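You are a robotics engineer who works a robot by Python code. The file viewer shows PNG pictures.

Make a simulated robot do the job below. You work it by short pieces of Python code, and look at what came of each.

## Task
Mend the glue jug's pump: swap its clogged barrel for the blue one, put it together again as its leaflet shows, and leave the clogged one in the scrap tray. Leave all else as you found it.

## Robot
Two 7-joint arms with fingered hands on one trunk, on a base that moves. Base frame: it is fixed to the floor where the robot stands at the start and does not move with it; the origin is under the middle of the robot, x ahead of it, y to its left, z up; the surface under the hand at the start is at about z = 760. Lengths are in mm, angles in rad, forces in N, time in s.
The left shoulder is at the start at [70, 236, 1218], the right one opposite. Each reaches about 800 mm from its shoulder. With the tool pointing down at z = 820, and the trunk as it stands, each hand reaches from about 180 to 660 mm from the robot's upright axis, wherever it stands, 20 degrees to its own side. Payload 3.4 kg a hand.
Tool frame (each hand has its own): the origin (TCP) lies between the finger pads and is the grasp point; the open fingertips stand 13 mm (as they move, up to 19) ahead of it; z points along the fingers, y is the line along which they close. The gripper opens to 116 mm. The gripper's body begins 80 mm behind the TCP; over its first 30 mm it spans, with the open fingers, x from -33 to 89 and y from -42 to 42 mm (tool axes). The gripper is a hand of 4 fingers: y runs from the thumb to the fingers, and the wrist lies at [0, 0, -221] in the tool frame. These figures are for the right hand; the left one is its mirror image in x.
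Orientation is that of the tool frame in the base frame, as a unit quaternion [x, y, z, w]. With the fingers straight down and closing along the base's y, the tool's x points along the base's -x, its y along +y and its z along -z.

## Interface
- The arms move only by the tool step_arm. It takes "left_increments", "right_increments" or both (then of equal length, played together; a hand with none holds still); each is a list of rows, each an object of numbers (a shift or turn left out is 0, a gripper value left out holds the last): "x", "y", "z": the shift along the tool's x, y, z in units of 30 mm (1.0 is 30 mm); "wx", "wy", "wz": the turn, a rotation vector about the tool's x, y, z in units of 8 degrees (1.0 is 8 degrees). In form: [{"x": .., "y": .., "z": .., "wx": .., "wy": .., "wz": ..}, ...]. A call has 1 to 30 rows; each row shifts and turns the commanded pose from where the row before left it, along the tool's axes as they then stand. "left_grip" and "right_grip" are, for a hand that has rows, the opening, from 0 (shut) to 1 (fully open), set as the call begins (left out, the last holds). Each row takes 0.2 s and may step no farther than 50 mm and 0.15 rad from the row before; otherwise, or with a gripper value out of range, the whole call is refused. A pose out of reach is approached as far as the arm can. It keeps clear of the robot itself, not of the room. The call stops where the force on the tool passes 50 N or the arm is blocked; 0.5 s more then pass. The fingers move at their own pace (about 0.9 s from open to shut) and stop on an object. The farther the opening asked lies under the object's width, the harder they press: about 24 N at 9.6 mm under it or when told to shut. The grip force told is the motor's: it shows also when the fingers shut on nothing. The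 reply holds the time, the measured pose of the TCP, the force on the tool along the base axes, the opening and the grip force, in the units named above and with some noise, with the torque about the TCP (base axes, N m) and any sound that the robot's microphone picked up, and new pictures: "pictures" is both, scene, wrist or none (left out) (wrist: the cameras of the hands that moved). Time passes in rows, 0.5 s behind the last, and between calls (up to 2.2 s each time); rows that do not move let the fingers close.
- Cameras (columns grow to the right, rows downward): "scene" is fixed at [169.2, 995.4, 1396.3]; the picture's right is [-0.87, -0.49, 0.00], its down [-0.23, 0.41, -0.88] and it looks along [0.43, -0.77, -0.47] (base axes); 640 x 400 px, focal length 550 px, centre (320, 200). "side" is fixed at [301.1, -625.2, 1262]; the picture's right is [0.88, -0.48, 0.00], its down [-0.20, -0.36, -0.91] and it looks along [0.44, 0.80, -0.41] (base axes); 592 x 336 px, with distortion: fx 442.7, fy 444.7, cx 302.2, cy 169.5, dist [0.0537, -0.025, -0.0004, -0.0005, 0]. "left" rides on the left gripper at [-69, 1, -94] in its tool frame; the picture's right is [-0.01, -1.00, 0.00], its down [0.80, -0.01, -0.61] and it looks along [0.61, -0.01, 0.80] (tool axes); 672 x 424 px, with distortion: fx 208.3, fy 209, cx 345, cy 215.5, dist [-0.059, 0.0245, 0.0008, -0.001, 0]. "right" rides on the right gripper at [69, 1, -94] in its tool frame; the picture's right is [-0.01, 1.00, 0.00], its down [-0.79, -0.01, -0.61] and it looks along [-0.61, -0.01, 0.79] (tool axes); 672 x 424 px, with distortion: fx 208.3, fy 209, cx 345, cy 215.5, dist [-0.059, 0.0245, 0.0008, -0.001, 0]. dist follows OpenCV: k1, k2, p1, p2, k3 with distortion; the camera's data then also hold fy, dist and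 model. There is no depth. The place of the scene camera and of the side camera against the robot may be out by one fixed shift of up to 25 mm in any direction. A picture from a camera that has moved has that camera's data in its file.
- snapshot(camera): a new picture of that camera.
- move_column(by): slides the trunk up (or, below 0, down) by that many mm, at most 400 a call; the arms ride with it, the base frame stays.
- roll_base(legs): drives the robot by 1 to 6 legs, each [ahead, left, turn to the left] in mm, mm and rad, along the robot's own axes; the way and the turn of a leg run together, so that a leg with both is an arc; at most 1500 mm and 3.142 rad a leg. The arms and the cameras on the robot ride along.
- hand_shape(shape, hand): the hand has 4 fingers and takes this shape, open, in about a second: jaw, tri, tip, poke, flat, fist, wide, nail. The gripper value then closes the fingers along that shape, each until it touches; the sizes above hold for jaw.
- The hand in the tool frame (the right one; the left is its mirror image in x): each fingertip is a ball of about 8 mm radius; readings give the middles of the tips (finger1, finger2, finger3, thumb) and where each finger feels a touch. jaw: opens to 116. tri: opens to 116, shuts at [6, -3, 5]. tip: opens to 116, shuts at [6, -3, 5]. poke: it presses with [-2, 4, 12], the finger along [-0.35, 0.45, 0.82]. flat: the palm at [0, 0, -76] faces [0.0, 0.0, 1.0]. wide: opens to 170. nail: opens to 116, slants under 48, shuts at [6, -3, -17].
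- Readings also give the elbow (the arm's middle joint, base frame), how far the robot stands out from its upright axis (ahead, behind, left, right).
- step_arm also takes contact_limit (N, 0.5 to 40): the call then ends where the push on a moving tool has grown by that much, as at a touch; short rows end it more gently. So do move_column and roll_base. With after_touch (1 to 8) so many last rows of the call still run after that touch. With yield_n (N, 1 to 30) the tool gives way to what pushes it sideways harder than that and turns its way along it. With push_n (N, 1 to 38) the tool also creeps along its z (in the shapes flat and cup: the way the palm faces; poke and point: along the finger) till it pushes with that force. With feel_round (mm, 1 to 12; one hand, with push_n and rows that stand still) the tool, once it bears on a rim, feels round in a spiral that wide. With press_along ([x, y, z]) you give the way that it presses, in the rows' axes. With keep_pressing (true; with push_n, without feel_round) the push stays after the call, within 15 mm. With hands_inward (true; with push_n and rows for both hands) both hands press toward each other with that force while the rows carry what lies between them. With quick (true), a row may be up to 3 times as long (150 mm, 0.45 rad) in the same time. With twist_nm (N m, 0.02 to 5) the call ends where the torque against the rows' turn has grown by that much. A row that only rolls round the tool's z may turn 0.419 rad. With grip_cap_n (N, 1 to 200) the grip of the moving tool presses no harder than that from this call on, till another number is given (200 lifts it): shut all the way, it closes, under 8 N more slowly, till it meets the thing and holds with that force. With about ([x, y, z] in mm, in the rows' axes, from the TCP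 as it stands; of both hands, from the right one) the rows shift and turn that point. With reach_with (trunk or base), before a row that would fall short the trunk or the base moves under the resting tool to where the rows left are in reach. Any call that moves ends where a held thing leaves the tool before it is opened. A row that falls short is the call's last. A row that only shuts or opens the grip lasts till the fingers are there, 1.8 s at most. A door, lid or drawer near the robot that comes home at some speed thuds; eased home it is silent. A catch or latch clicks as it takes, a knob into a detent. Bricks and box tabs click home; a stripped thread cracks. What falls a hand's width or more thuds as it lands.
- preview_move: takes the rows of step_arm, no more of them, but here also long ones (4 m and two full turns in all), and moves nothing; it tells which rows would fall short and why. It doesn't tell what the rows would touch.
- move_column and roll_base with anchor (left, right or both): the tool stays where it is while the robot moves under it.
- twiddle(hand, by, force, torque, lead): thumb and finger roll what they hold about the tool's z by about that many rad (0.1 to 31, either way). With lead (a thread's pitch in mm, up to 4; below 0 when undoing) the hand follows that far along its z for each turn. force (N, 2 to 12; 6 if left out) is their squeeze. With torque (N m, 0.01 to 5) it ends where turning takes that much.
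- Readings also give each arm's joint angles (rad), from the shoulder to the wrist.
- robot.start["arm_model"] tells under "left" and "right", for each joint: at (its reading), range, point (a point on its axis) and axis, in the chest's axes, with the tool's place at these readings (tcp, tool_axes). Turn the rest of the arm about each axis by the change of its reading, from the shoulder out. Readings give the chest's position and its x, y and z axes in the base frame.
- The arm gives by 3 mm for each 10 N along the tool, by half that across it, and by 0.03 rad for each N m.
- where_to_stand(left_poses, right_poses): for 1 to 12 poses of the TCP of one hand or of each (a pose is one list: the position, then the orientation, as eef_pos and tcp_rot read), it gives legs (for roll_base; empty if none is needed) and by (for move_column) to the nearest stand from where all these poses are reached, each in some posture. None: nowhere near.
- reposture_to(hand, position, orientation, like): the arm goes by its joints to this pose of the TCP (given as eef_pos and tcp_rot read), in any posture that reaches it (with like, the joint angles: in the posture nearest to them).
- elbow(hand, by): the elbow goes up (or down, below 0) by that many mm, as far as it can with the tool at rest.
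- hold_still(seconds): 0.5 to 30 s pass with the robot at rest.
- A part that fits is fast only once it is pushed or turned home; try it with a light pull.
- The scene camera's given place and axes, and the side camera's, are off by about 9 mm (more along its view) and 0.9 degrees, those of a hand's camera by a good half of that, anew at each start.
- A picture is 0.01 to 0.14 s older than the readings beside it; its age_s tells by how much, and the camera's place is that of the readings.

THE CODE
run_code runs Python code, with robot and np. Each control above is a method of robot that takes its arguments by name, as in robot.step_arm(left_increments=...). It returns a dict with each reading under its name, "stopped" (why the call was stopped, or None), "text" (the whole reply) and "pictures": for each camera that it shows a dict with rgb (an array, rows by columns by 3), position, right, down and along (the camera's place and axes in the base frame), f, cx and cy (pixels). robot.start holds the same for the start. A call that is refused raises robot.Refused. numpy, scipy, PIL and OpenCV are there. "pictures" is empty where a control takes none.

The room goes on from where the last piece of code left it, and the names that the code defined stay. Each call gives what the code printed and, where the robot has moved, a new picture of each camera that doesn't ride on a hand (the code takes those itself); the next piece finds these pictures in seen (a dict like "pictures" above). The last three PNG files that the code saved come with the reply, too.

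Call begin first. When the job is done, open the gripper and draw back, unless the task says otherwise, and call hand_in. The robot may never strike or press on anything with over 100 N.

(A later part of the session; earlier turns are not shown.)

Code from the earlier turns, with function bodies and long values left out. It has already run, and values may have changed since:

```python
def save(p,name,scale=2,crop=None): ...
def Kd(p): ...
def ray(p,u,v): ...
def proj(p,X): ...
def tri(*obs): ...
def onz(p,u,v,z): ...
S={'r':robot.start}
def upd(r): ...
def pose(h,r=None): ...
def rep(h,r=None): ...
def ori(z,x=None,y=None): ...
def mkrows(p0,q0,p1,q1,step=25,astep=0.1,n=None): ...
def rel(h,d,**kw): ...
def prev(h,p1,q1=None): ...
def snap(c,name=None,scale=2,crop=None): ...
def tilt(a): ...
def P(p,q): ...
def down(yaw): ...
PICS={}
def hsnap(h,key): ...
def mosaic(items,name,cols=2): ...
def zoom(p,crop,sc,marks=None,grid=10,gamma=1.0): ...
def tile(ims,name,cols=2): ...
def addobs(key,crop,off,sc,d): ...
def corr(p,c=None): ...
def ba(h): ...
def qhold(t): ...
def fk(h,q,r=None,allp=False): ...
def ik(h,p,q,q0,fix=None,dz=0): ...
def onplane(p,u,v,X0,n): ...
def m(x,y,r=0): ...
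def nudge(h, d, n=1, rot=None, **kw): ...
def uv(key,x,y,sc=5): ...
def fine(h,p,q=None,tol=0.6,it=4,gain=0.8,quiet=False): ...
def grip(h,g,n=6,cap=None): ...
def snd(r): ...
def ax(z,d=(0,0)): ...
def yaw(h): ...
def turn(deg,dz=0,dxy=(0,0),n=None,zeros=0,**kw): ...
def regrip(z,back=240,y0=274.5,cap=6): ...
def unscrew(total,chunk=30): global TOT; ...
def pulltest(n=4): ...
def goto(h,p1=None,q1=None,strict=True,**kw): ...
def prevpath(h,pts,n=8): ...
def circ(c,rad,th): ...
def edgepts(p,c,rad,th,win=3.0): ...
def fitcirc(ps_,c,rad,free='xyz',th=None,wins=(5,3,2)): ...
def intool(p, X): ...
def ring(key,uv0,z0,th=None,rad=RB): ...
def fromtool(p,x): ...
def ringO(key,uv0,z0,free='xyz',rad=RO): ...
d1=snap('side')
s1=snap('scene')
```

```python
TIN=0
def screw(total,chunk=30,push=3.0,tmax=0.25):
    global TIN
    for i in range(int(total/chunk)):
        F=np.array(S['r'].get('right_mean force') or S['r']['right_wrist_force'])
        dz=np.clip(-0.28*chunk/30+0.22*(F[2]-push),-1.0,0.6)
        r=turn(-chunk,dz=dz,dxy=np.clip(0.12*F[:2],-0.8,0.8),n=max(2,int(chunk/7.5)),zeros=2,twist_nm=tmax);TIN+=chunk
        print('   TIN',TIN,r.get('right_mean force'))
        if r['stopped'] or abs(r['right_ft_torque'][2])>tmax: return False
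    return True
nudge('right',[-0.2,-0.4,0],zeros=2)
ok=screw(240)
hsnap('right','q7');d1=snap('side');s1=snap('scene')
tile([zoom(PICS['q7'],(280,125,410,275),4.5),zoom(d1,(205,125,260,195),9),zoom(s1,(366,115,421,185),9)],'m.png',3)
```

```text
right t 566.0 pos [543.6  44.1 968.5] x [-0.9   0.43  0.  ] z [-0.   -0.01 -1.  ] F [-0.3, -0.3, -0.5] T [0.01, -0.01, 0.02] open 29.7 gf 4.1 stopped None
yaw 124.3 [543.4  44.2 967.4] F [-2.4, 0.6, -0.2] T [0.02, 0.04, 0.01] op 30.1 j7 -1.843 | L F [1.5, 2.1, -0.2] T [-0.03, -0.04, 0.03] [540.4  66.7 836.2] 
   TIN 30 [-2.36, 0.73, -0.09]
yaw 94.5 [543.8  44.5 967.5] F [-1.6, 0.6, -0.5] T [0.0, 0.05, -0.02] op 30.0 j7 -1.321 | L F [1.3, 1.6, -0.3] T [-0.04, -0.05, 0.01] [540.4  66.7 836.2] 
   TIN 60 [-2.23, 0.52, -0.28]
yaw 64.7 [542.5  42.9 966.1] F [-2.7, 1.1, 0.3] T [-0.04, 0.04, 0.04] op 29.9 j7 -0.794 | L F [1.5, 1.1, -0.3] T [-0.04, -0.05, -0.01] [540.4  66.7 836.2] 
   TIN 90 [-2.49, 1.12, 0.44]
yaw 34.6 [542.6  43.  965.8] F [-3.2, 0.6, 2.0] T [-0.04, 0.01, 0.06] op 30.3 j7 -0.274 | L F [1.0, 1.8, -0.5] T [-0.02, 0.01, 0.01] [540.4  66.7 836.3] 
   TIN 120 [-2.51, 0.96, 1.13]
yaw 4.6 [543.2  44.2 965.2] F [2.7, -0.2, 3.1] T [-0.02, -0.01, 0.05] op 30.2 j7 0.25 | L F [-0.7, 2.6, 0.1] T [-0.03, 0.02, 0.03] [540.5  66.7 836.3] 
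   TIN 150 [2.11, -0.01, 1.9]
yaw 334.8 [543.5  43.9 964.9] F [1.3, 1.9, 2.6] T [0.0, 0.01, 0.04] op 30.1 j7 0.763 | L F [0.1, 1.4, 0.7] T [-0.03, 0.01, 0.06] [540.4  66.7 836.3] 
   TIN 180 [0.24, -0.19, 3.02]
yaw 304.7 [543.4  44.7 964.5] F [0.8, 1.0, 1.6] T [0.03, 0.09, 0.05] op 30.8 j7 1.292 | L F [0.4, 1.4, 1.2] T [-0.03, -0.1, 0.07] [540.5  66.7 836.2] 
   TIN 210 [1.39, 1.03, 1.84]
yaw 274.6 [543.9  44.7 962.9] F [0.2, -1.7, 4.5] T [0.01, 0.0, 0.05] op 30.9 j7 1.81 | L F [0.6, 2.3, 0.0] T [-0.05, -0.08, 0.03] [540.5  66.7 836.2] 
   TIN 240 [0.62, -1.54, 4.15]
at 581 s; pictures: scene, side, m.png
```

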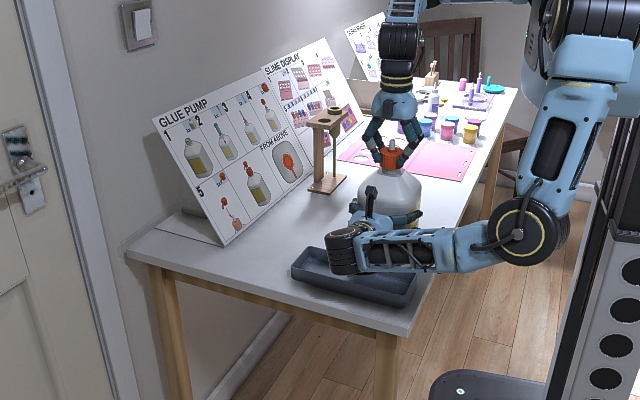

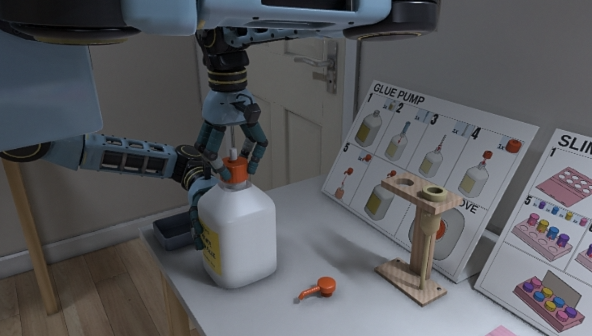

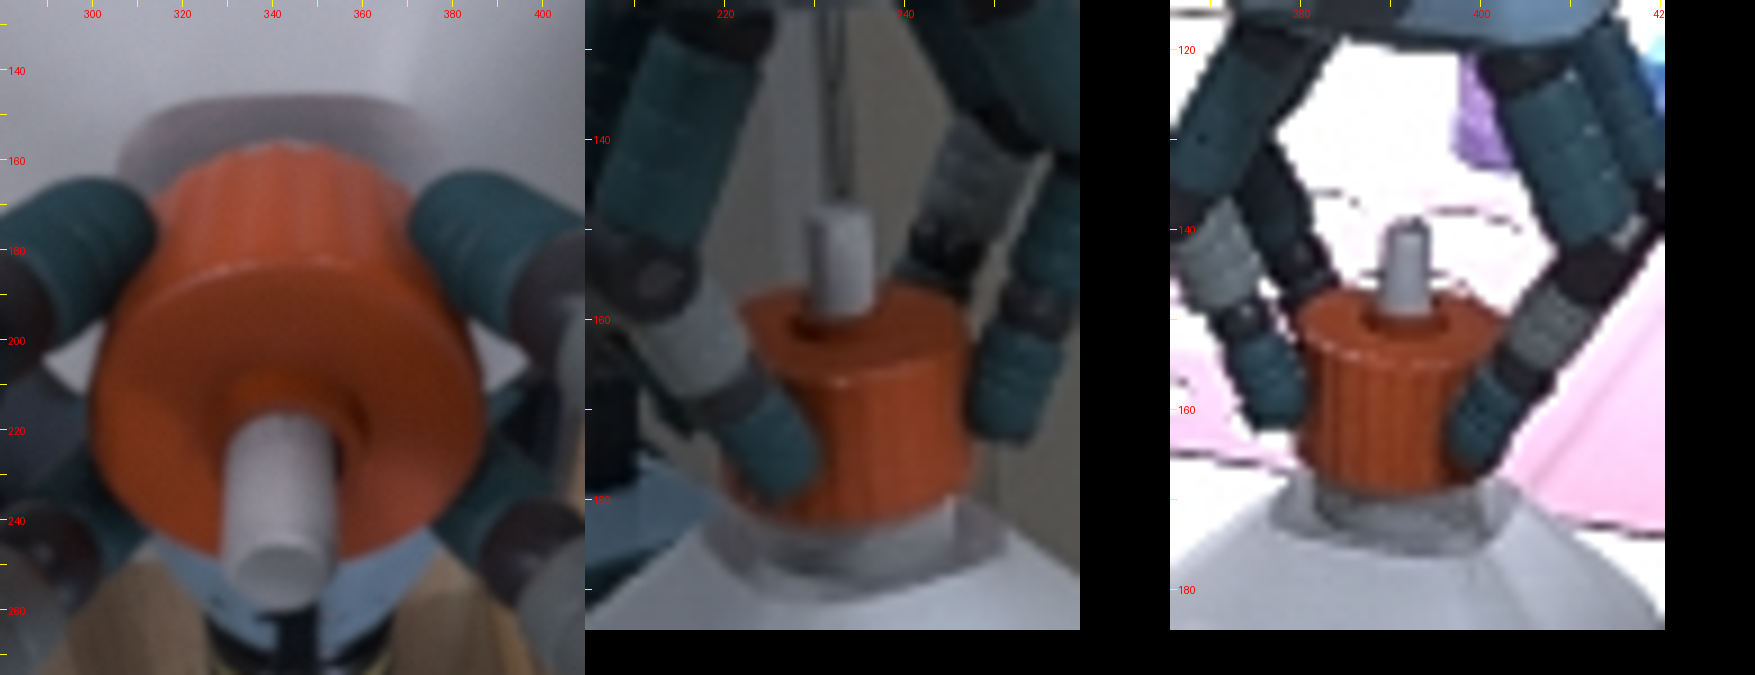

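```python
def rewind(deg=240,cap=6):
    F=np.array(S['r'].get('right_mean force') or S['r']['right_wrist_force'])
    nudge('right',[0,0,np.clip(0.25*F[2],0,1.2)],quiet=True)
    r=upd(robot.step_arm(right_increments=[{}]*3,right_grip=0.33,grip_cap_n=10))
    r=upd(robot.step_arm(right_increments=[{}]*2,right_grip=0.55))
    assert not r.get('right_touch')
    turn(deg,n=max(2,int(np.ceil(abs(deg)/15))))
    return grip('right',0.0,n=8,cap=cap)
for k in range(3):
    rewind();ok=screw(240,chunk=40,push=1.5,tmax=0.15)
    if not ok:break
hsnap('right','q7');d1=snap('side');s1=snap('scene')
tile([zoom(PICS['q7'],(280,125,410,285),4.2),zoom(d1,(205,125,260,195),9),zoom(s1,(366,115,421,185),9)],'m.png',3)
```

```text
yaw 154.6 [542.   45.3 963.8] F [0.6, 0.2, -0.5] T [0.0, -0.05, 0.02] op 63.2 j7 -2.363 | L F [1.3, 1.5, -1.0] T [-0.07, -0.04, 0.02] [540.4  66.8 836.2] 
right t 590.8 pos [541.9  45.  963.6] x [-0.9   0.43 -0.  ] z [ 0. -0. -1.] F [-1.7, -1.5, -0.5] T [0.05, 0.01, 0.0] open 32.3 gf 4.1 stopped None
  tips [[18.6, 22.3, 4.6], [-18.5, 23.6, 3.9], [-18.7, -22.9, 4.8], [18.6, -24.0, 4.1]] touch [[14.7, 18.6, 5.3], [-13.6, 19.3, 3.8], [-14.5, -19.5, 5.0], [14.7, -20.1, 4.0]] meanF [-0.48, -0.61, 0.12]
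yaw 114.7 [542.5  44.7 963.5] F [-1.1, -2.4, 0.0] T [0.0, 0.05, -0.01] op 32.0 j7 -1.669 | L F [1.5, 2.3, -1.0] T [-0.01, 0.03, 0.03] [540.4  66.7 836.3] 
   TIN 280 [-1.03, -2.63, -0.18]
yaw 74.7 [542.4  44.3 963.2] F [-1.2, -1.7, 0.7] T [0.03, 0.03, 0.02] op 31.0 j7 -0.976 | L F [1.1, 3.1, 0.1] T [-0.04, -0.04, 0.03] [540.4  66.8 836.4] 
   TIN 320 [-1.79, -0.82, 0.49]
yaw 34.7 [543.7  43.4 963.1] F [-0.7, -1.3, 0.9] T [0.04, -0.02, 0.04] op 30.5 j7 -0.274 | L F [0.1, 3.6, 0.3] T [-0.02, 0.0, 0.03] [540.4  66.8 836.4] 
   TIN 360 [-1.49, -1.06, 1.58]
yaw 354.7 [543.9  43.5 962.8] F [-1.9, 0.3, 1.7] T [0.0, 0.01, 0.05] op 31.0 j7 0.417 | L F [1.3, 2.5, -0.2] T [-0.03, -0.02, 0.04] [540.4  66.8 836.3] 
   TIN 400 [-1.84, -0.08, 1.09]
yaw 314.6 [543.   44.8 961.1] F [-2.0, 0.7, 1.1] T [0.01, 0.0, 0.03] op 31.0 j7 1.112 | L F [1.2, 2.0, 0.5] T [-0.02, -0.06, 0.01] [540.4  66.9 836.3] 
   TIN 440 [-1.63, 1.04, 1.42]
yaw 274.6 [543.3  44.8 960.8] F [-2.9, 1.0, 1.0] T [0.01, 0.03, 0.01] op 30.9 j7 1.803 | L F [0.8, 2.8, -0.5] T [-0.02, -0.03, 0.0] [540.4  66.9 836.3] 
   TIN 480 [-1.79, 0.93, 1.21]
yaw 154.6 [543.4  42.3 961.1] F [0.6, -0.1, 0.2] T [0.01, 0.0, 0.0] op 62.8 j7 -2.365 | L F [0.2, 2.8, 0.2] T [-0.05, -0.06, 0.05] [540.4  66.9 836.3] 
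right t 610.3 pos [543.4  42.4 960.9] x [-0.9   0.43 -0.  ] z [-0. -0. -1.] F [-0.1, -0.2, -0.3] T [-0.04, 0.02, 0.0] open 31.3 gf 3.9 stopped None
  tips [[18.4, 23.9, 3.9], [-19.1, 23.1, 3.3], [-18.7, -23.9, 3.8], [18.9, -24.2, 5.4]] touch [[14.3, 18.3, 5.2], [-15.0, 17.4, 3.5], [-15.0, -17.8, 3.6], [14.7, -19.6, 4.9]] meanF [-0.36, -0.75, 0.32]
yaw 114.6 [542.5  43.7 961.3] F [-0.8, -2.4, -0.2] T [0.02, 0.01, 0.01] op 31.3 j7 -1.669 | L F [-0.1, 3.7, 0.0] T [-0.01, -0.04, 0.05] [540.4  66.9 836.3] 
   TIN 520 [-0.38, -2.66, 0.77]
yaw 74.6 [542.6  43.6 961. ] F [-1.8, -0.1, -0.1] T [0.0, 0.07, 0.01] op 30.9 j7 -0.977 | L F [1.3, 3.5, 0.3] T [0.01, 0.03, 0.04] [540.4  66.9 836.4] 
   TIN 560 [-1.8, -0.76, 0.07]
yaw 34.7 [543.3  44.5 960.2] F [-2.6, 0.4, 1.7] T [0.03, 0.03, 0.06] op 31.3 j7 -0.276 | L F [0.9, 2.9, -0.7] T [-0.01, 0.03, 0.04] [540.4  66.9 836.4] 
   TIN 600 [-2.32, 0.11, 1.31]
yaw 354.7 [543.2  44.7 960. ] F [-2.9, 1.7, 1.2] T [-0.01, -0.03, 0.04] op 30.9 j7 0.419 | L F [1.2, 1.3, -0.2] T [-0.03, 0.06, 0.03] [540.4  67.  836.4] 
   TIN 640 [-2.72, 1.12, 0.45]
yaw 314.7 [543.2  45.  959.7] F [-1.6, 1.0, 1.2] T [0.03, -0.01, 0.04] op 30.5 j7 1.11 | L F [1.6, 1.9, 0.4] T [0.03, -0.01, -0.01] [540.4  67.  836.3] 
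   TIN 680 [-0.91, 1.4, 1.29]
yaw 274.6 [542.7  44.8 959.7] F [0.2, 2.1, -0.5] T [-0.01, -0.01, 0.04] op 30.9 j7 1.808 | L F [0.5, 2.0, -0.1] T [-0.01, -0.07, 0.02] [540.4  67.  836.3] 
   TIN 720 [1.28, 1.92, 2.19]
yaw 154.6 [542.9  42.7 959.9] F [-0.5, -0.6, 0.0] T [-0.01, -0.01, 0.04] op 62.6 j7 -2.358 | L F [0.9, 2.4, -0.2] T [0.0, -0.02, 0.01] [540.4  67.  836.3] 
right t 629.9 pos [543.   42.9 959.8] x [-0.9   0.43 -0.  ] z [ 0.  0. -1.] F [1.0, 0.0, -0.6] T [0.02, 0.0, -0.02] open 30.9 gf 4.0 stopped None
  tips [[18.6, 22.6, 5.3], [-18.3, 24.5, 3.8], [-19.3, -23.0, 4.4], [18.9, -23.1, 5.5]] touch [[14.7, 19.3, 5.2], [-15.5, 18.7, 3.9], [-15.8, -18.3, 4.6], [15.6, -18.4, 5.2]] meanF [0.17, 0.24, 0.05]
yaw 114.6 [542.8  43.  959.5] F [0.3, 2.4, -0.8] T [0.0, -0.03, 0.06] op 30.7 j7 -1.669 | L F [0.2, 2.3, -0.1] T [0.01, -0.06, 0.03] [540.4  67.1 836.3] 
   TIN 760 [0.45, 1.36, 0.04]
yaw 74.7 [542.2  43.8 957.3] F [0.9, 2.6, -0.4] T [0.05, 0.01, 0.04] op 31.8 j7 -0.965 | L F [0.0, 1.9, 0.2] T [-0.01, -0.07, 0.02] [540.4  67.1 836.3] 
   TIN 800 [0.92, 2.15, 0.13]
yaw 34.6 [543.   44.4 956.6] F [3.7, -0.6, 1.1] T [0.04, -0.02, 0.03] op 32.2 j7 -0.276 | L F [-0.5, 2.8, 0.2] T [0.03, -0.01, 0.04] [540.4  67.1 836.3] 
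   TIN 840 [1.35, -0.36, 1.71]
yaw 354.6 [543.1  44.  956.5] F [0.9, 1.3, 0.1] T [0.0, 0.01, 0.04] op 31.7 j7 0.419 | L F [0.1, 2.6, 0.0] T [0.01, -0.02, 0.01] [540.4  67.1 836.3] 
   TIN 880 [0.27, 1.07, 0.82]
yaw 314.8 [543.4  44.2 956.3] F [-1.0, -0.1, 2.6] T [-0.03, 0.0, 0.05] op 31.1 j7 1.11 | L F [0.7, 2.0, -0.4] T [-0.04, 0.02, 0.0] [540.4  67.1 836.3] 
   TIN 920 [-0.88, -0.74, 1.19]
yaw 274.6 [543.1  45.  955.9] F [2.1, -1.9, 1.7] T [0.02, -0.03, 0.05] op 30.9 j7 1.808 | L F [-0.5, 2.7, -0.4] T [0.0, 0.01, 0.06] [540.4  67.1 836.4] 
   TIN 960 [2.16, -1.15, 2.16]
at 641 s; pictures: scene, side, m.png
```

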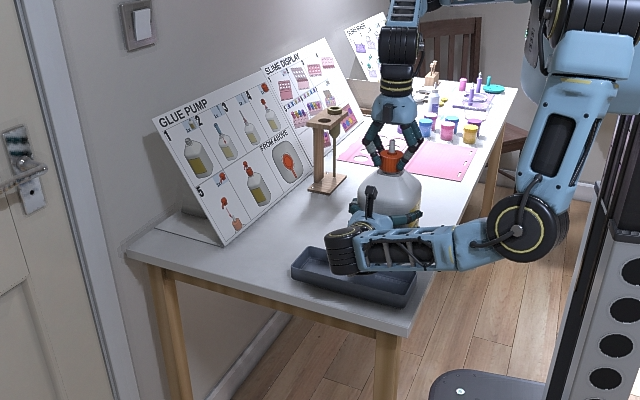

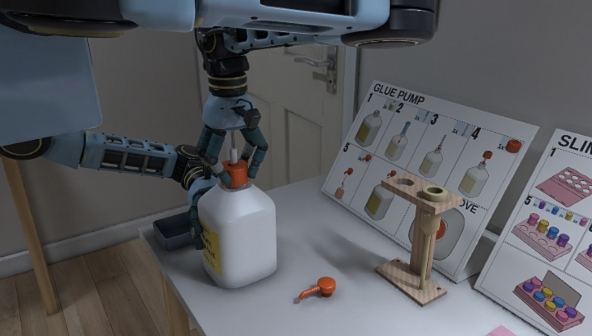

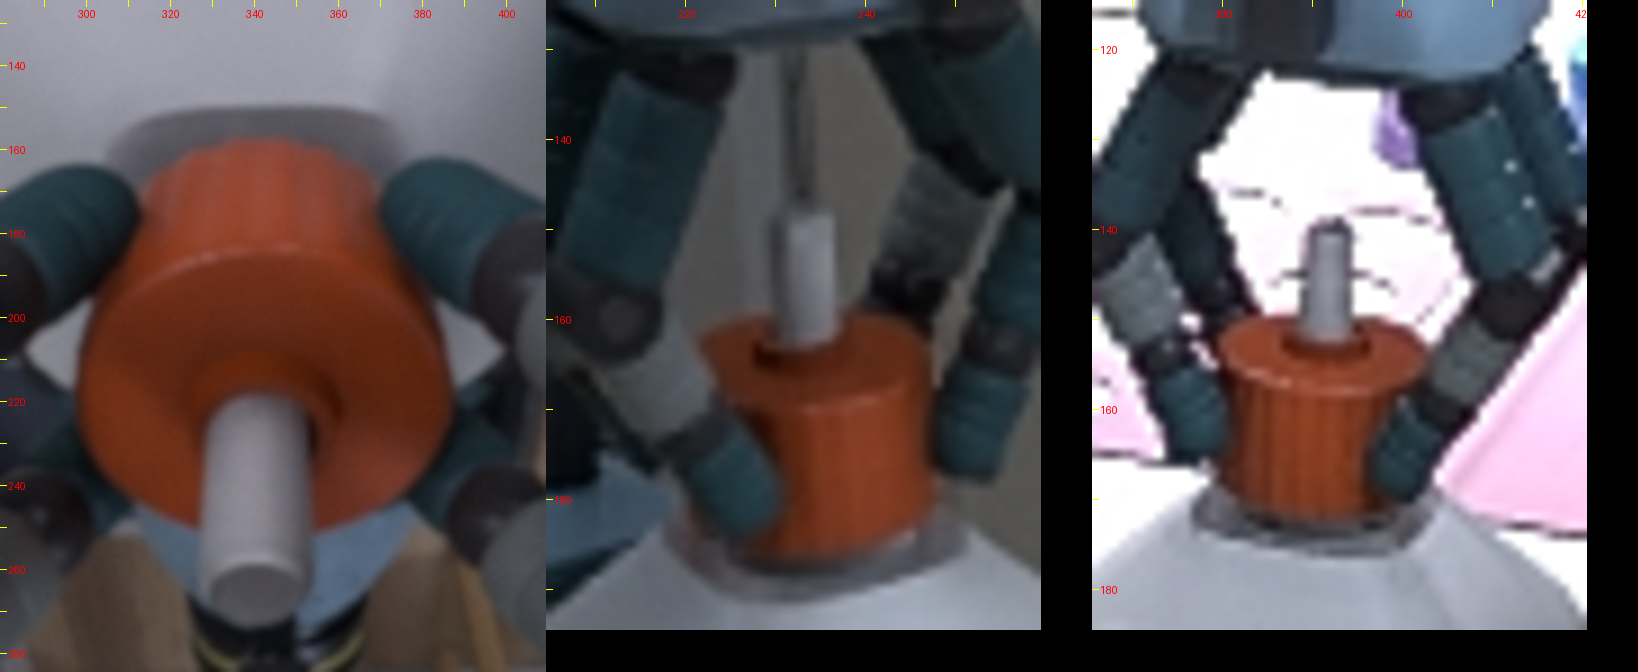

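```python
rewind(cap=9);ok=screw(240,chunk=20,push=1.0,tmax=0.12);print(ok)
```

```text
yaw 154.6 [543.1  45.1 956. ] F [0.6, 0.4, 0.1] T [0.03, -0.02, 0.01] op 62.5 j7 -2.361 | L F [1.2, 2.8, 0.2] T [0.02, -0.03, 0.03] [540.4  67.1 836.3] 
right t 650.3 pos [543.2  45.1 955.7] x [-0.9   0.43 -0.  ] z [ 0. -0. -1.] F [-0.5, -0.7, 0.6] T [-0.02, -0.02, 0.0] open 30.8 gf 6.8 stopped None
  tips [[18.8, 23.0, 5.4], [-19.2, 23.6, 4.1], [-18.9, -23.0, 5.0], [18.5, -21.5, 3.6]] touch [[15.6, 17.7, 5.1], [-14.8, 18.3, 4.2], [-15.5, -18.8, 5.2], [15.3, -16.8, 4.5]] meanF [-0.17, 0.1, 0.04]
yaw 134.6 [543.3  45.4 955.4] F [-0.8, -2.2, 0.2] T [-0.02, 0.05, 0.06] op 30.9 j7 -2.014 | L F [0.6, 3.3, 1.1] T [-0.01, -0.06, 0.0] [540.4  67.1 836.3] 
   TIN 980 [-0.12, -1.85, 0.53]
yaw 114.8 [543.2  44.7 955. ] F [-0.8, 0.8, 0.6] T [-0.02, -0.03, 0.06] op 31.6 j7 -1.672 | L F [1.4, 3.4, -1.2] T [0.04, -0.04, 0.02] [540.4  67.1 836.3] 
   TIN 1000 [-0.93, 0.03, 0.34]
yaw 94.6 [543.2  44.8 954.7] F [-1.9, 0.5, 1.0] T [0.01, -0.04, 0.03] op 31.7 j7 -1.321 | L F [0.7, 2.3, -0.9] T [-0.03, -0.08, -0.01] [540.4  67.1 836.3] 
   TIN 1020 [-1.75, 0.64, 1.2]
yaw 74.7 [543.   44.6 954.7] F [1.5, 1.6, 0.7] T [0.05, 0.0, 0.05] op 30.8 j7 -0.969 | L F [-0.1, 2.6, -0.4] T [-0.01, -0.03, -0.01] [540.4  67.1 836.3] 
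   TIN 1040 [0.46, 1.73, 0.19]
yaw 54.7 [542.3  43.7 954.5] F [0.1, 0.9, 1.0] T [0.06, -0.04, 0.04] op 32.0 j7 -0.627 | L F [-0.2, 3.1, 0.8] T [0.03, -0.01, 0.0] [540.4  67.1 836.3] 
   TIN 1060 [-0.23, 0.87, 1.01]
yaw 34.4 [542.8  45.  953.7] F [-0.8, -0.8, 1.6] T [-0.03, -0.03, 0.04] op 30.4 j7 -0.271 | L F [0.0, 3.5, 0.8] T [-0.02, -0.03, 0.0] [540.4  67.1 836.3] 
   TIN 1080 [0.67, -1.11, 1.61]
yaw 14.7 [543.   44.5 953.5] F [1.7, 1.1, 1.0] T [0.01, -0.02, 0.01] op 31.1 j7 0.075 | L F [-0.1, 2.8, 0.3] T [0.01, -0.01, -0.02] [540.5  67.4 836.3] 
   TIN 1100 [1.1, 0.77, 1.37]
yaw 354.7 [542.   43.6 954.9] F [0.9, -0.2, 0.7] T [0.06, -0.01, 0.02] op 31.1 j7 0.421 | L F [0.7, 3.6, -0.7] T [0.01, -0.02, 0.02] [540.5  67.4 836.3] 
   TIN 1120 [1.44, 0.59, 0.7]
yaw 334.5 [542.2  43.6 954.8] F [0.0, 0.2, 0.7] T [-0.01, 0.0, 0.0] op 31.5 j7 0.77 | L F [1.3, 2.7, -0.2] T [0.02, -0.03, -0.01] [540.5  67.4 836.3] 
   TIN 1140 [-0.25, 0.54, 0.81]
yaw 314.7 [542.5  43.7 954.5] F [-1.2, 0.4, 2.0] T [-0.03, 0.01, 0.13] op 31.2 j7 1.108 | L F [-0.3, 2.1, 1.7] T [-0.03, -0.02, -0.03] [540.5  67.4 836.3] stopped in row 4 (right hand): the torque grew by the amount asked; the commanded pose is now the measured one
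   TIN 1160 [-0.94, 0.24, 0.85]
False
at 663 s; pictures: scene, side
```

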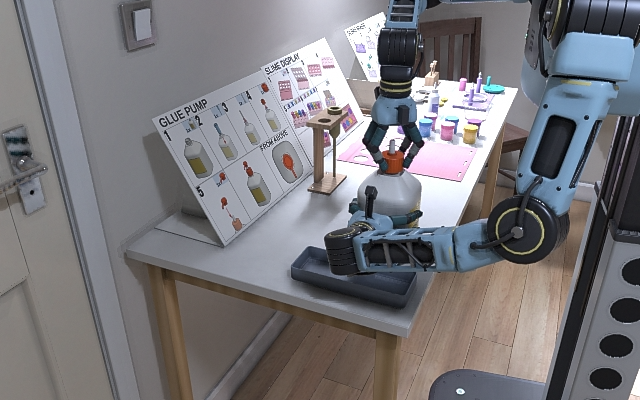

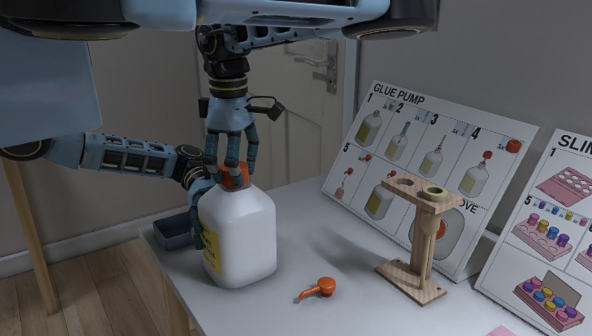

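```python
grip('right',0.0,n=5,cap=24)
for i in range(14):
    r=turn(-3.5,n=2,zeros=2,dz=-0.03);TIN+=3.5
    if r['right_ft_torque'][2]>0.5 or r['stopped'] or 'crack' in r['text']:break
print(TIN,r['right_fingertips'],r.get('right_touch'),r['right_finger_force'])
hsnap('right','q8');d1=snap('side');s1=snap('scene')
tile([zoom(PICS['q8'],(280,125,410,285),4.2),zoom(d1,(205,125,260,195),9),zoom(s1,(366,115,421,185),9)],'m.png',3)
```

```text
right t 664.2 pos [542.1  43.9 953.7] x [ 0.71 -0.71 -0.  ] z [-0.01 -0.   -1.  ] F [-2.2, 1.4, 0.6] T [0.02, 0.06, 0.17] open 30.5 gf 23.7 stopped None
  tips [[19.1, 22.6, 4.5], [-19.8, 20.8, 4.1], [-18.6, -22.3, 3.1], [19.9, -19.4, 2.7]] touch [[15.7, 18.9, 3.8], [-16.1, 18.2, 3.8], [-15.2, -17.5, 3.7], [16.7, -17.4, 2.9]] meanF [-1.59, 1.27, 0.25]
yaw 311.6 [542.2  43.9 953.7] F [-2.4, 0.6, 0.8] T [0.02, 0.09, 0.22] op 30.5 j7 1.164 | L F [-1.1, 1.4, -0.1] T [-0.03, -0.03, -0.07] [540.7  67.5 836.3] 
yaw 308.3 [542.2  43.9 953.7] F [-1.7, 0.8, -0.1] T [0.04, 0.06, 0.25] op 30.5 j7 1.216 | L F [0.6, 2.0, 0.0] T [0.03, -0.03, -0.03] [540.8  67.5 836.3] 
yaw 304.9 [542.1  43.7 953.7] F [1.1, 2.4, -0.4] T [0.04, 0.01, 0.32] op 30.6 j7 1.281 | L F [-0.2, 0.3, 0.8] T [0.0, 0.01, -0.17] [541.   67.4 836.4] 
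yaw 301.4 [542.4  43.7 953.6] F [-1.1, 2.0, 0.8] T [0.07, 0.06, 0.36] op 31.1 j7 1.337 | L F [0.9, 1.4, -0.2] T [0.01, 0.06, -0.22] [540.9  67.4 836.4] 
yaw 298.1 [542.5  43.6 953.7] F [-1.5, 0.5, 0.5] T [0.03, 0.0, 0.44] op 30.8 j7 1.395 | L F [1.8, 1.7, 0.1] T [0.03, 0.02, -0.24] [541.   67.4 836.5] 
yaw 294.7 [542.5  43.5 953.7] F [-1.6, 0.3, 0.1] T [0.02, 0.02, 0.5] op 30.8 j7 1.457 | L F [1.3, 1.2, 0.7] T [0.0, -0.04, -0.28] [541.   67.4 836.4] 
yaw 291.2 [542.4  43.6 953.7] F [-0.8, -1.6, -0.3] T [-0.01, -0.02, 0.6] op 30.8 j7 1.515 | L F [1.7, 2.8, -0.9] T [-0.02, -0.02, -0.38] [541.5  65.7 836.8] 
1184.5 [[19.1, 20.3, 3.8], [-19.0, 21.5, 3.6], [-19.2, -22.1, 3.9], [19.3, -20.9, 3.6]] [[14.7, 18.1, 3.5], [-16.8, 17.2, 4.1], [-15.9, -17.6, 4.0], [15.3, -16.6, 2.7]] 24.0
at 673 s; pictures: scene, side, m.png
```

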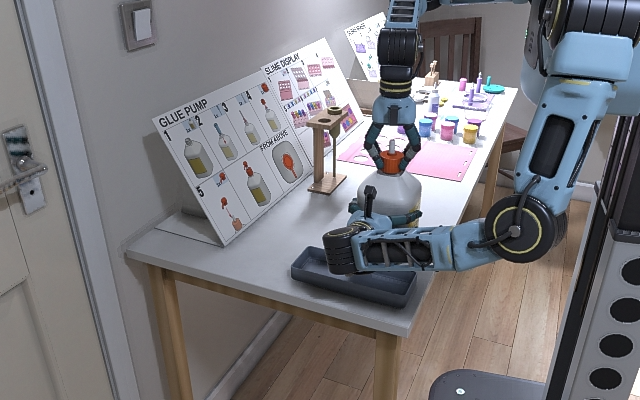

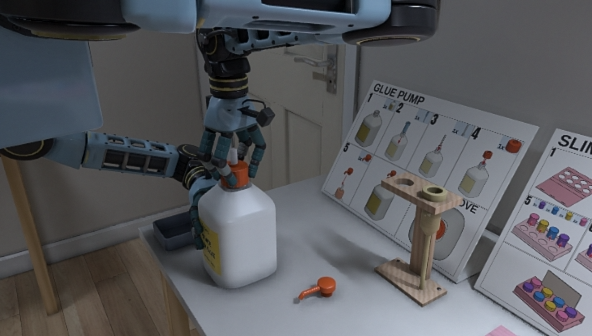

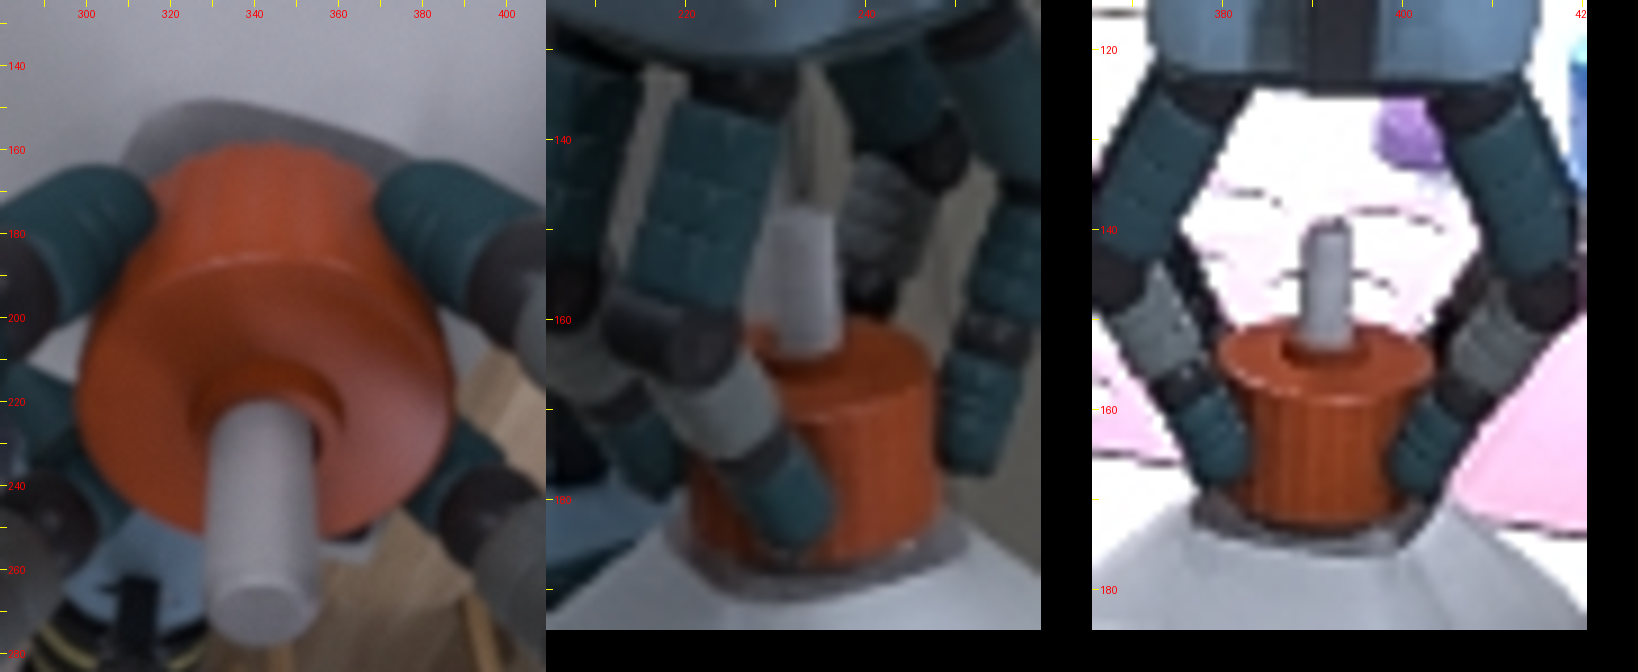

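```python
turn(1.5,n=1)
r=upd(robot.step_arm(right_increments=[{}]*3,right_grip=0.33,grip_cap_n=10))
r=grip('right',0.55,n=2);assert not r.get('right_touch')
nudge('right',[0,0,70],n=7)
goto('right',ax(1025),down(274.5));hsnap('right','k0');dk=snap('side');sk=snap('scene')
goto('right',[642,-98,1025],down(274.5),grip=0.4)
goto('right',[642,-98,825],down(274.5));hsnap('right','k1')
goto('right',[642,-98,790],down(274.5),step=6,contact_limit=3);hsnap('right','k2')
tile([zoom(PICS['k1'],(300,130,430,220),6),zoom(PICS['k2'],(300,150,430,240),6),zoom(dk,(205,135,265,195),10),zoom(PICS['k0'],(300,120,390,210),6.5)],'m.png',2)
```

```text
yaw 292.4 [542.4  43.6 953.7] F [-1.1, -2.2, 0.1] T [0.01, -0.02, 0.39] op 30.6 j7 1.492 | L F [2.7, 2.7, -0.2] T [0.01, -0.01, -0.38] [541.5  65.7 836.8] 
right t 676.7 pos [542.5  44.1 954.2] x [ 0.37 -0.93  0.  ] z [-0.01 -0.   -1.  ] F [-0.8, -0.3, -0.2] T [0.0, 0.01, 0.0] open 62.6 gf 0.1 stopped None
  tips [[18.9, 40.6, 4.5], [-19.4, 39.6, 4.4], [-18.8, -39.1, 4.3], [17.5, -39.5, 4.0]] touch None meanF [0.02, -0.14, -0.07]
right t 678.8 pos [ 543.3   43.3 1023.7] x [ 0.37 -0.93  0.  ] z [-0.01 -0.   -1.  ] F [0.3, -0.1, 0.4] T [0.0, -0.02, 0.0] open 62.6 gf 0.1 stopped None
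right t 680.2 pos [ 541.2   45.1 1023.6] x [ 0.08 -1.   -0.  ] z [ 0.  0. -1.] F [0.0, -0.3, 0.5] T [0.03, -0.05, 0.01] open 62.6 gf 0.0 stopped None
right t 682.3 pos [ 643.   -98.6 1025.5] x [ 0.08 -1.   -0.  ] z [ 0.  0. -1.] F [0.2, -0.6, 0.0] T [0.01, -0.01, 0.01] open 45.5 gf 0.1 stopped None
right t 684.6 pos [641.2 -99.8 826.3] x [ 0.08 -1.   -0.  ] z [-0. -0. -1.] F [0.1, -0.2, -0.1] T [0.0, 0.04, -0.01] open 45.5 gf 0.0 stopped None
right t 686.6 pos [641.8 -96.8 789.2] x [ 0.08 -1.   -0.  ] z [-0. -0. -1.] F [-0.6, -1.1, 0.1] T [0.02, -0.01, 0.0] open 45.5 gf 0.1 stopped None
at 687 s; pictures: scene, side, m.png
```

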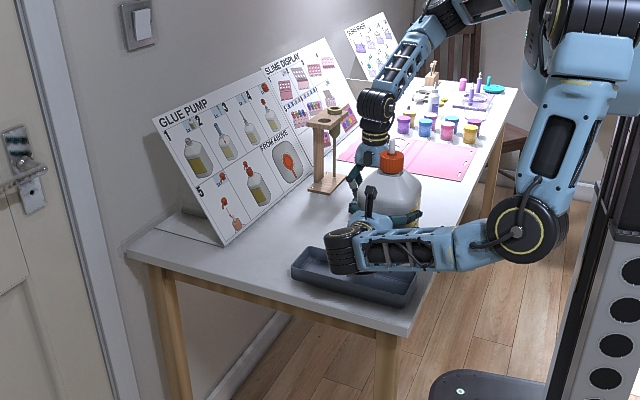

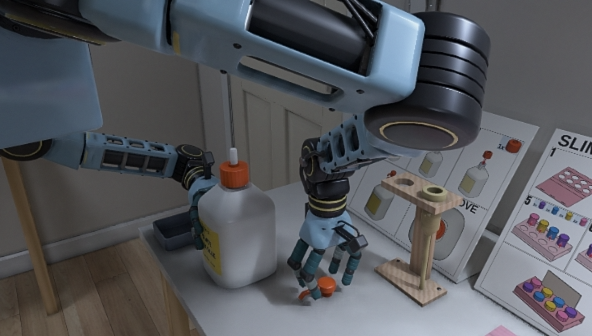

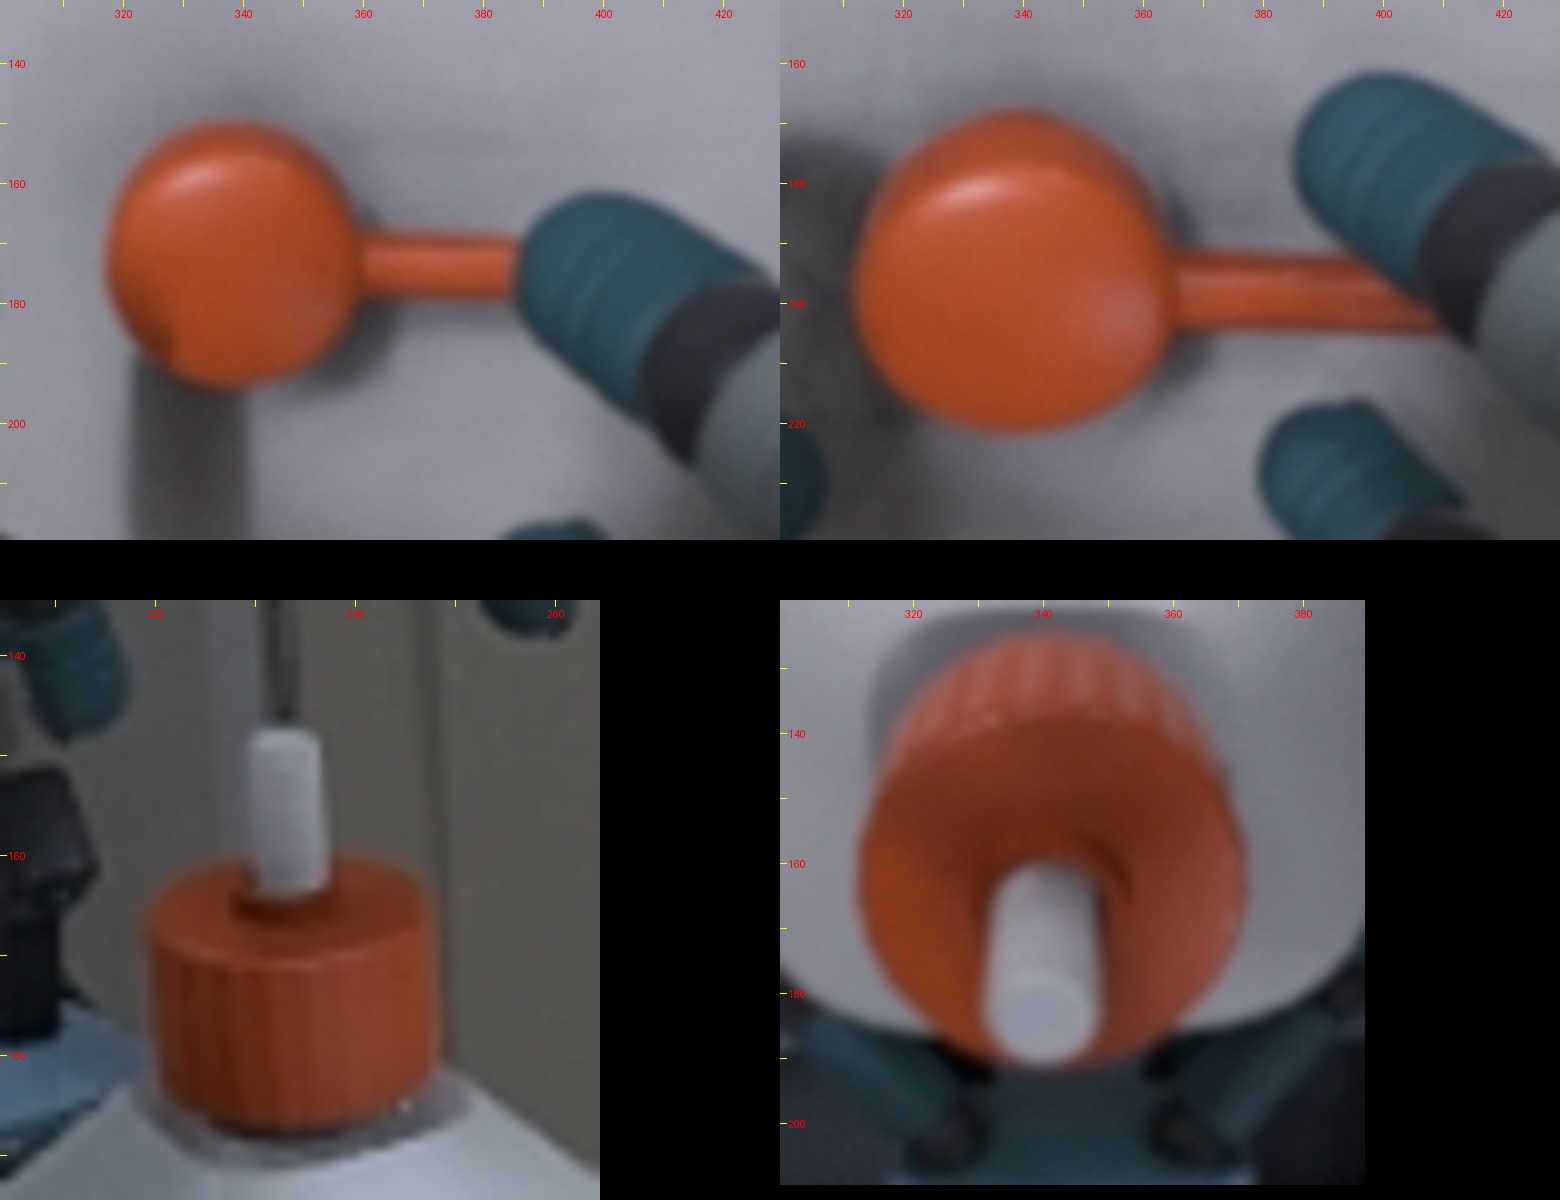

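```python
nudge('right',[2.5,0.2,-10],n=5,contact_limit=3,zeros=2);hsnap('right','k3')
def headfit(key,z0):
    p=corr(PICS[key]);img=np.asarray(p['rgb']).astype(float)
    return p
tile([zoom(PICS['g0'],(300,165,430,255),6),zoom(PICS['k3'],(300,165,430,255),6)],'m.png',2)
thH=np.radians(np.r_[np.linspace(-25,150,36)])
for k,z in (('g0',1006),('k3',778)):
    p=corr(PICS[k]);c0=onz(p,342.8,213,z);x,e=fitcirc([p],c0,15.3,'xyz',th=thH,wins=(5,3,2));print(k,x,e,intool(PICS[k],x[:3]))
```

```text
right t 688.2 pos [642.7 -97.8 778.1] x [ 0.08 -1.   -0.  ] z [-0. -0. -1.] F [0.3, 0.1, 0.3] T [0.02, -0.02, 0.0] open 45.5 gf 0.0 stopped None
g0 [ 542.38   42.49 1013.93   15.3 ] 0.48273522797164325 [ 1.31  0.46 -6.94]
k3 [ 642.89 -100.18  787.02   15.3 ] 0.09120936102417541 [ 4.05  0.09 -7.45]
at 688 s; pictures: scene, side, m.png
```

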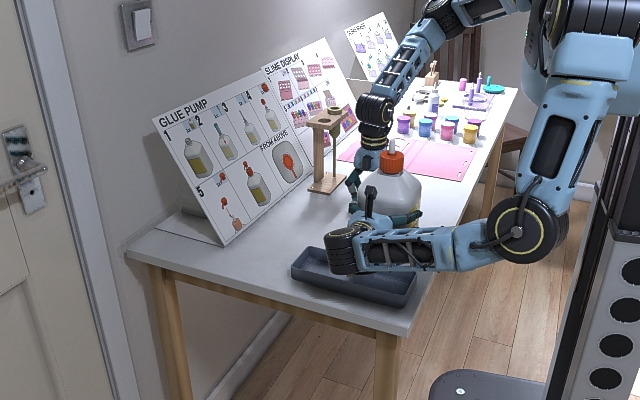

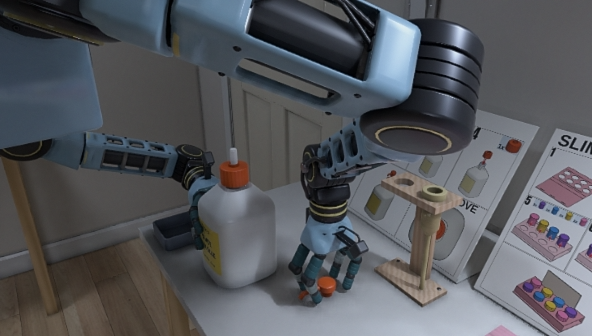

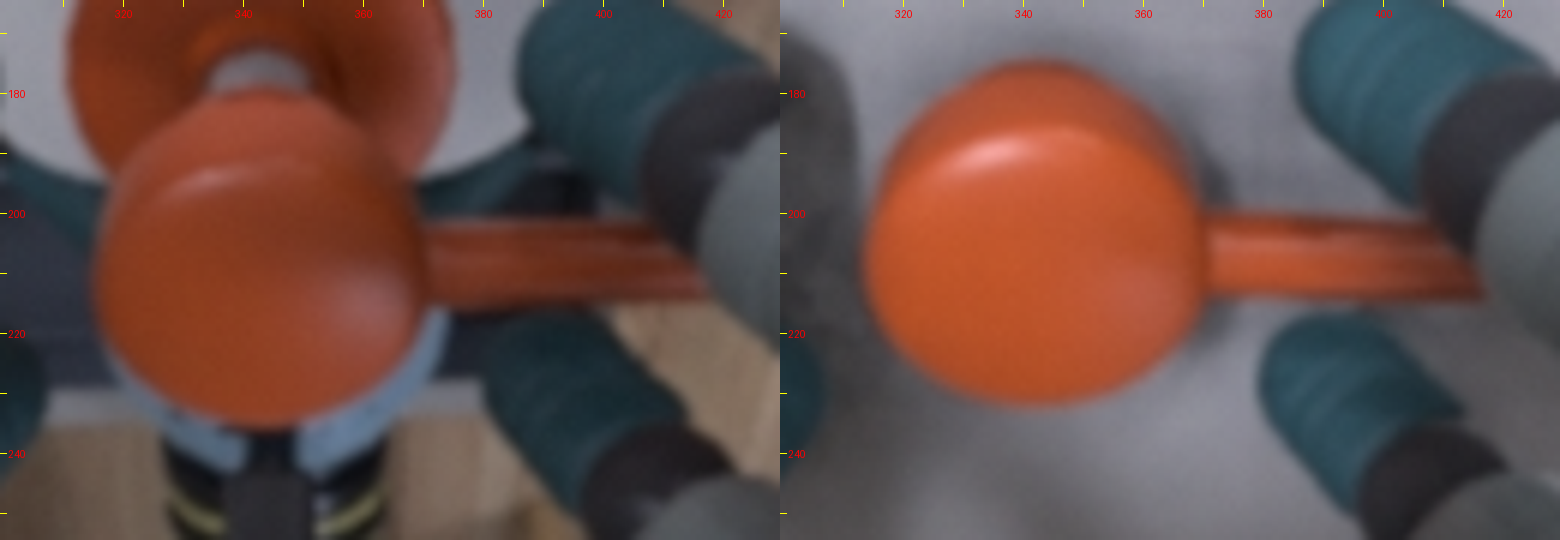

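```python
nudge('right',[0.3,-2.7,0.5],n=2,zeros=2)
grip('right',0.0,n=9,cap=4.5);hsnap('right','k4')
nudge('right',[0,0,15],n=5);print(S['r'].get('right_touch'))
goto('right',[642,-98,1045],down(274.5),step=15)
goto('right',ax(1045),down(277.5),step=12)
goto('right',ax(1024),down(277.5),step=4,contact_limit=3)
print(S['r']['right_fingertips'],S['r'].get('right_touch'))
hsnap('right','k5');d1=snap('side');s1=snap('scene')
tile([zoom(PICS['k4'],(290,140,420,250),5),zoom(PICS['k5'],(290,140,420,250),5),zoom(d1,(205,120,260,175),12),zoom(s1,(366,112,421,167),12)],'m.png',2)
```

```text
right t 689.1 pos [644.8 -99.4 779.9] x [ 0.08 -1.   -0.  ] z [-0. -0. -1.] F [-0.1, -0.1, -0.5] T [0.01, 0.01, 0.0] open 45.5 gf 0.0 stopped None
right t 692.5 pos [644.7 -99.4 779.9] x [ 0.08 -1.   -0.  ] z [-0. -0. -1.] F [-0.7, 0.0, -0.7] T [-0.02, 0.0, -0.02] open 6.3 gf 4.3 stopped None
  tips [[19.1, 8.3, 3.2], [-18.8, 9.6, 4.2], [-19.3, -8.0, 3.0], [19.1, -10.0, 3.4]] touch [[15.0, 6.7, 3.4], [-13.3, 7.5, 3.5], [-14.5, -6.2, 3.0], [14.3, -8.1, 4.4]] meanF [0.01, 0.1, -0.06]
right t 694.1 pos [ 644.5 -100.4  795.8] x [ 0.08 -1.   -0.  ] z [-0. -0. -1.] F [-0.1, 0.5, -0.3] T [0.04, 0.02, 0.0] open 4.9 gf 4.2 stopped None
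[[14.8, 4.8, 2.6], [-13.9, 7.1, 4.1], [-16.1, -4.4, 3.1], [14.9, -7.4, 3.3]]
right t 698.1 pos [ 640.7  -96.1 1044.6] x [ 0.08 -1.    0.01] z [ 0.   -0.01 -1.  ] F [0.1, 1.1, -0.4] T [0.0, -0.02, -0.01] open 5.3 gf 4.2 stopped None
right t 701.5 pos [ 543.    44.7 1045.2] x [ 0.12 -0.99 -0.  ] z [-0.  0. -1.] F [-0.4, -0.1, -0.5] T [-0.03, 0.02, 0.02] open 5.3 gf 4.4 stopped None
right t 703.2 pos [ 542.5   46.1 1025.4] x [ 0.13 -0.99 -0.  ] z [-0.  0. -1.] F [-0.9, 0.1, -1.2] T [-0.03, 0.02, 0.02] open 5.3 gf 4.8 stopped None
[[19.1, 6.3, 2.6], [-18.7, 9.3, 4.1], [-18.4, -7.3, 1.7], [20.2, -9.1, 3.8]] [[15.2, 5.2, 3.7], [-14.8, 7.3, 3.4], [-16.2, -4.4, 0.4], [14.8, -5.1, 4.1]]
at 703 s; pictures: scene, side, m.png
```

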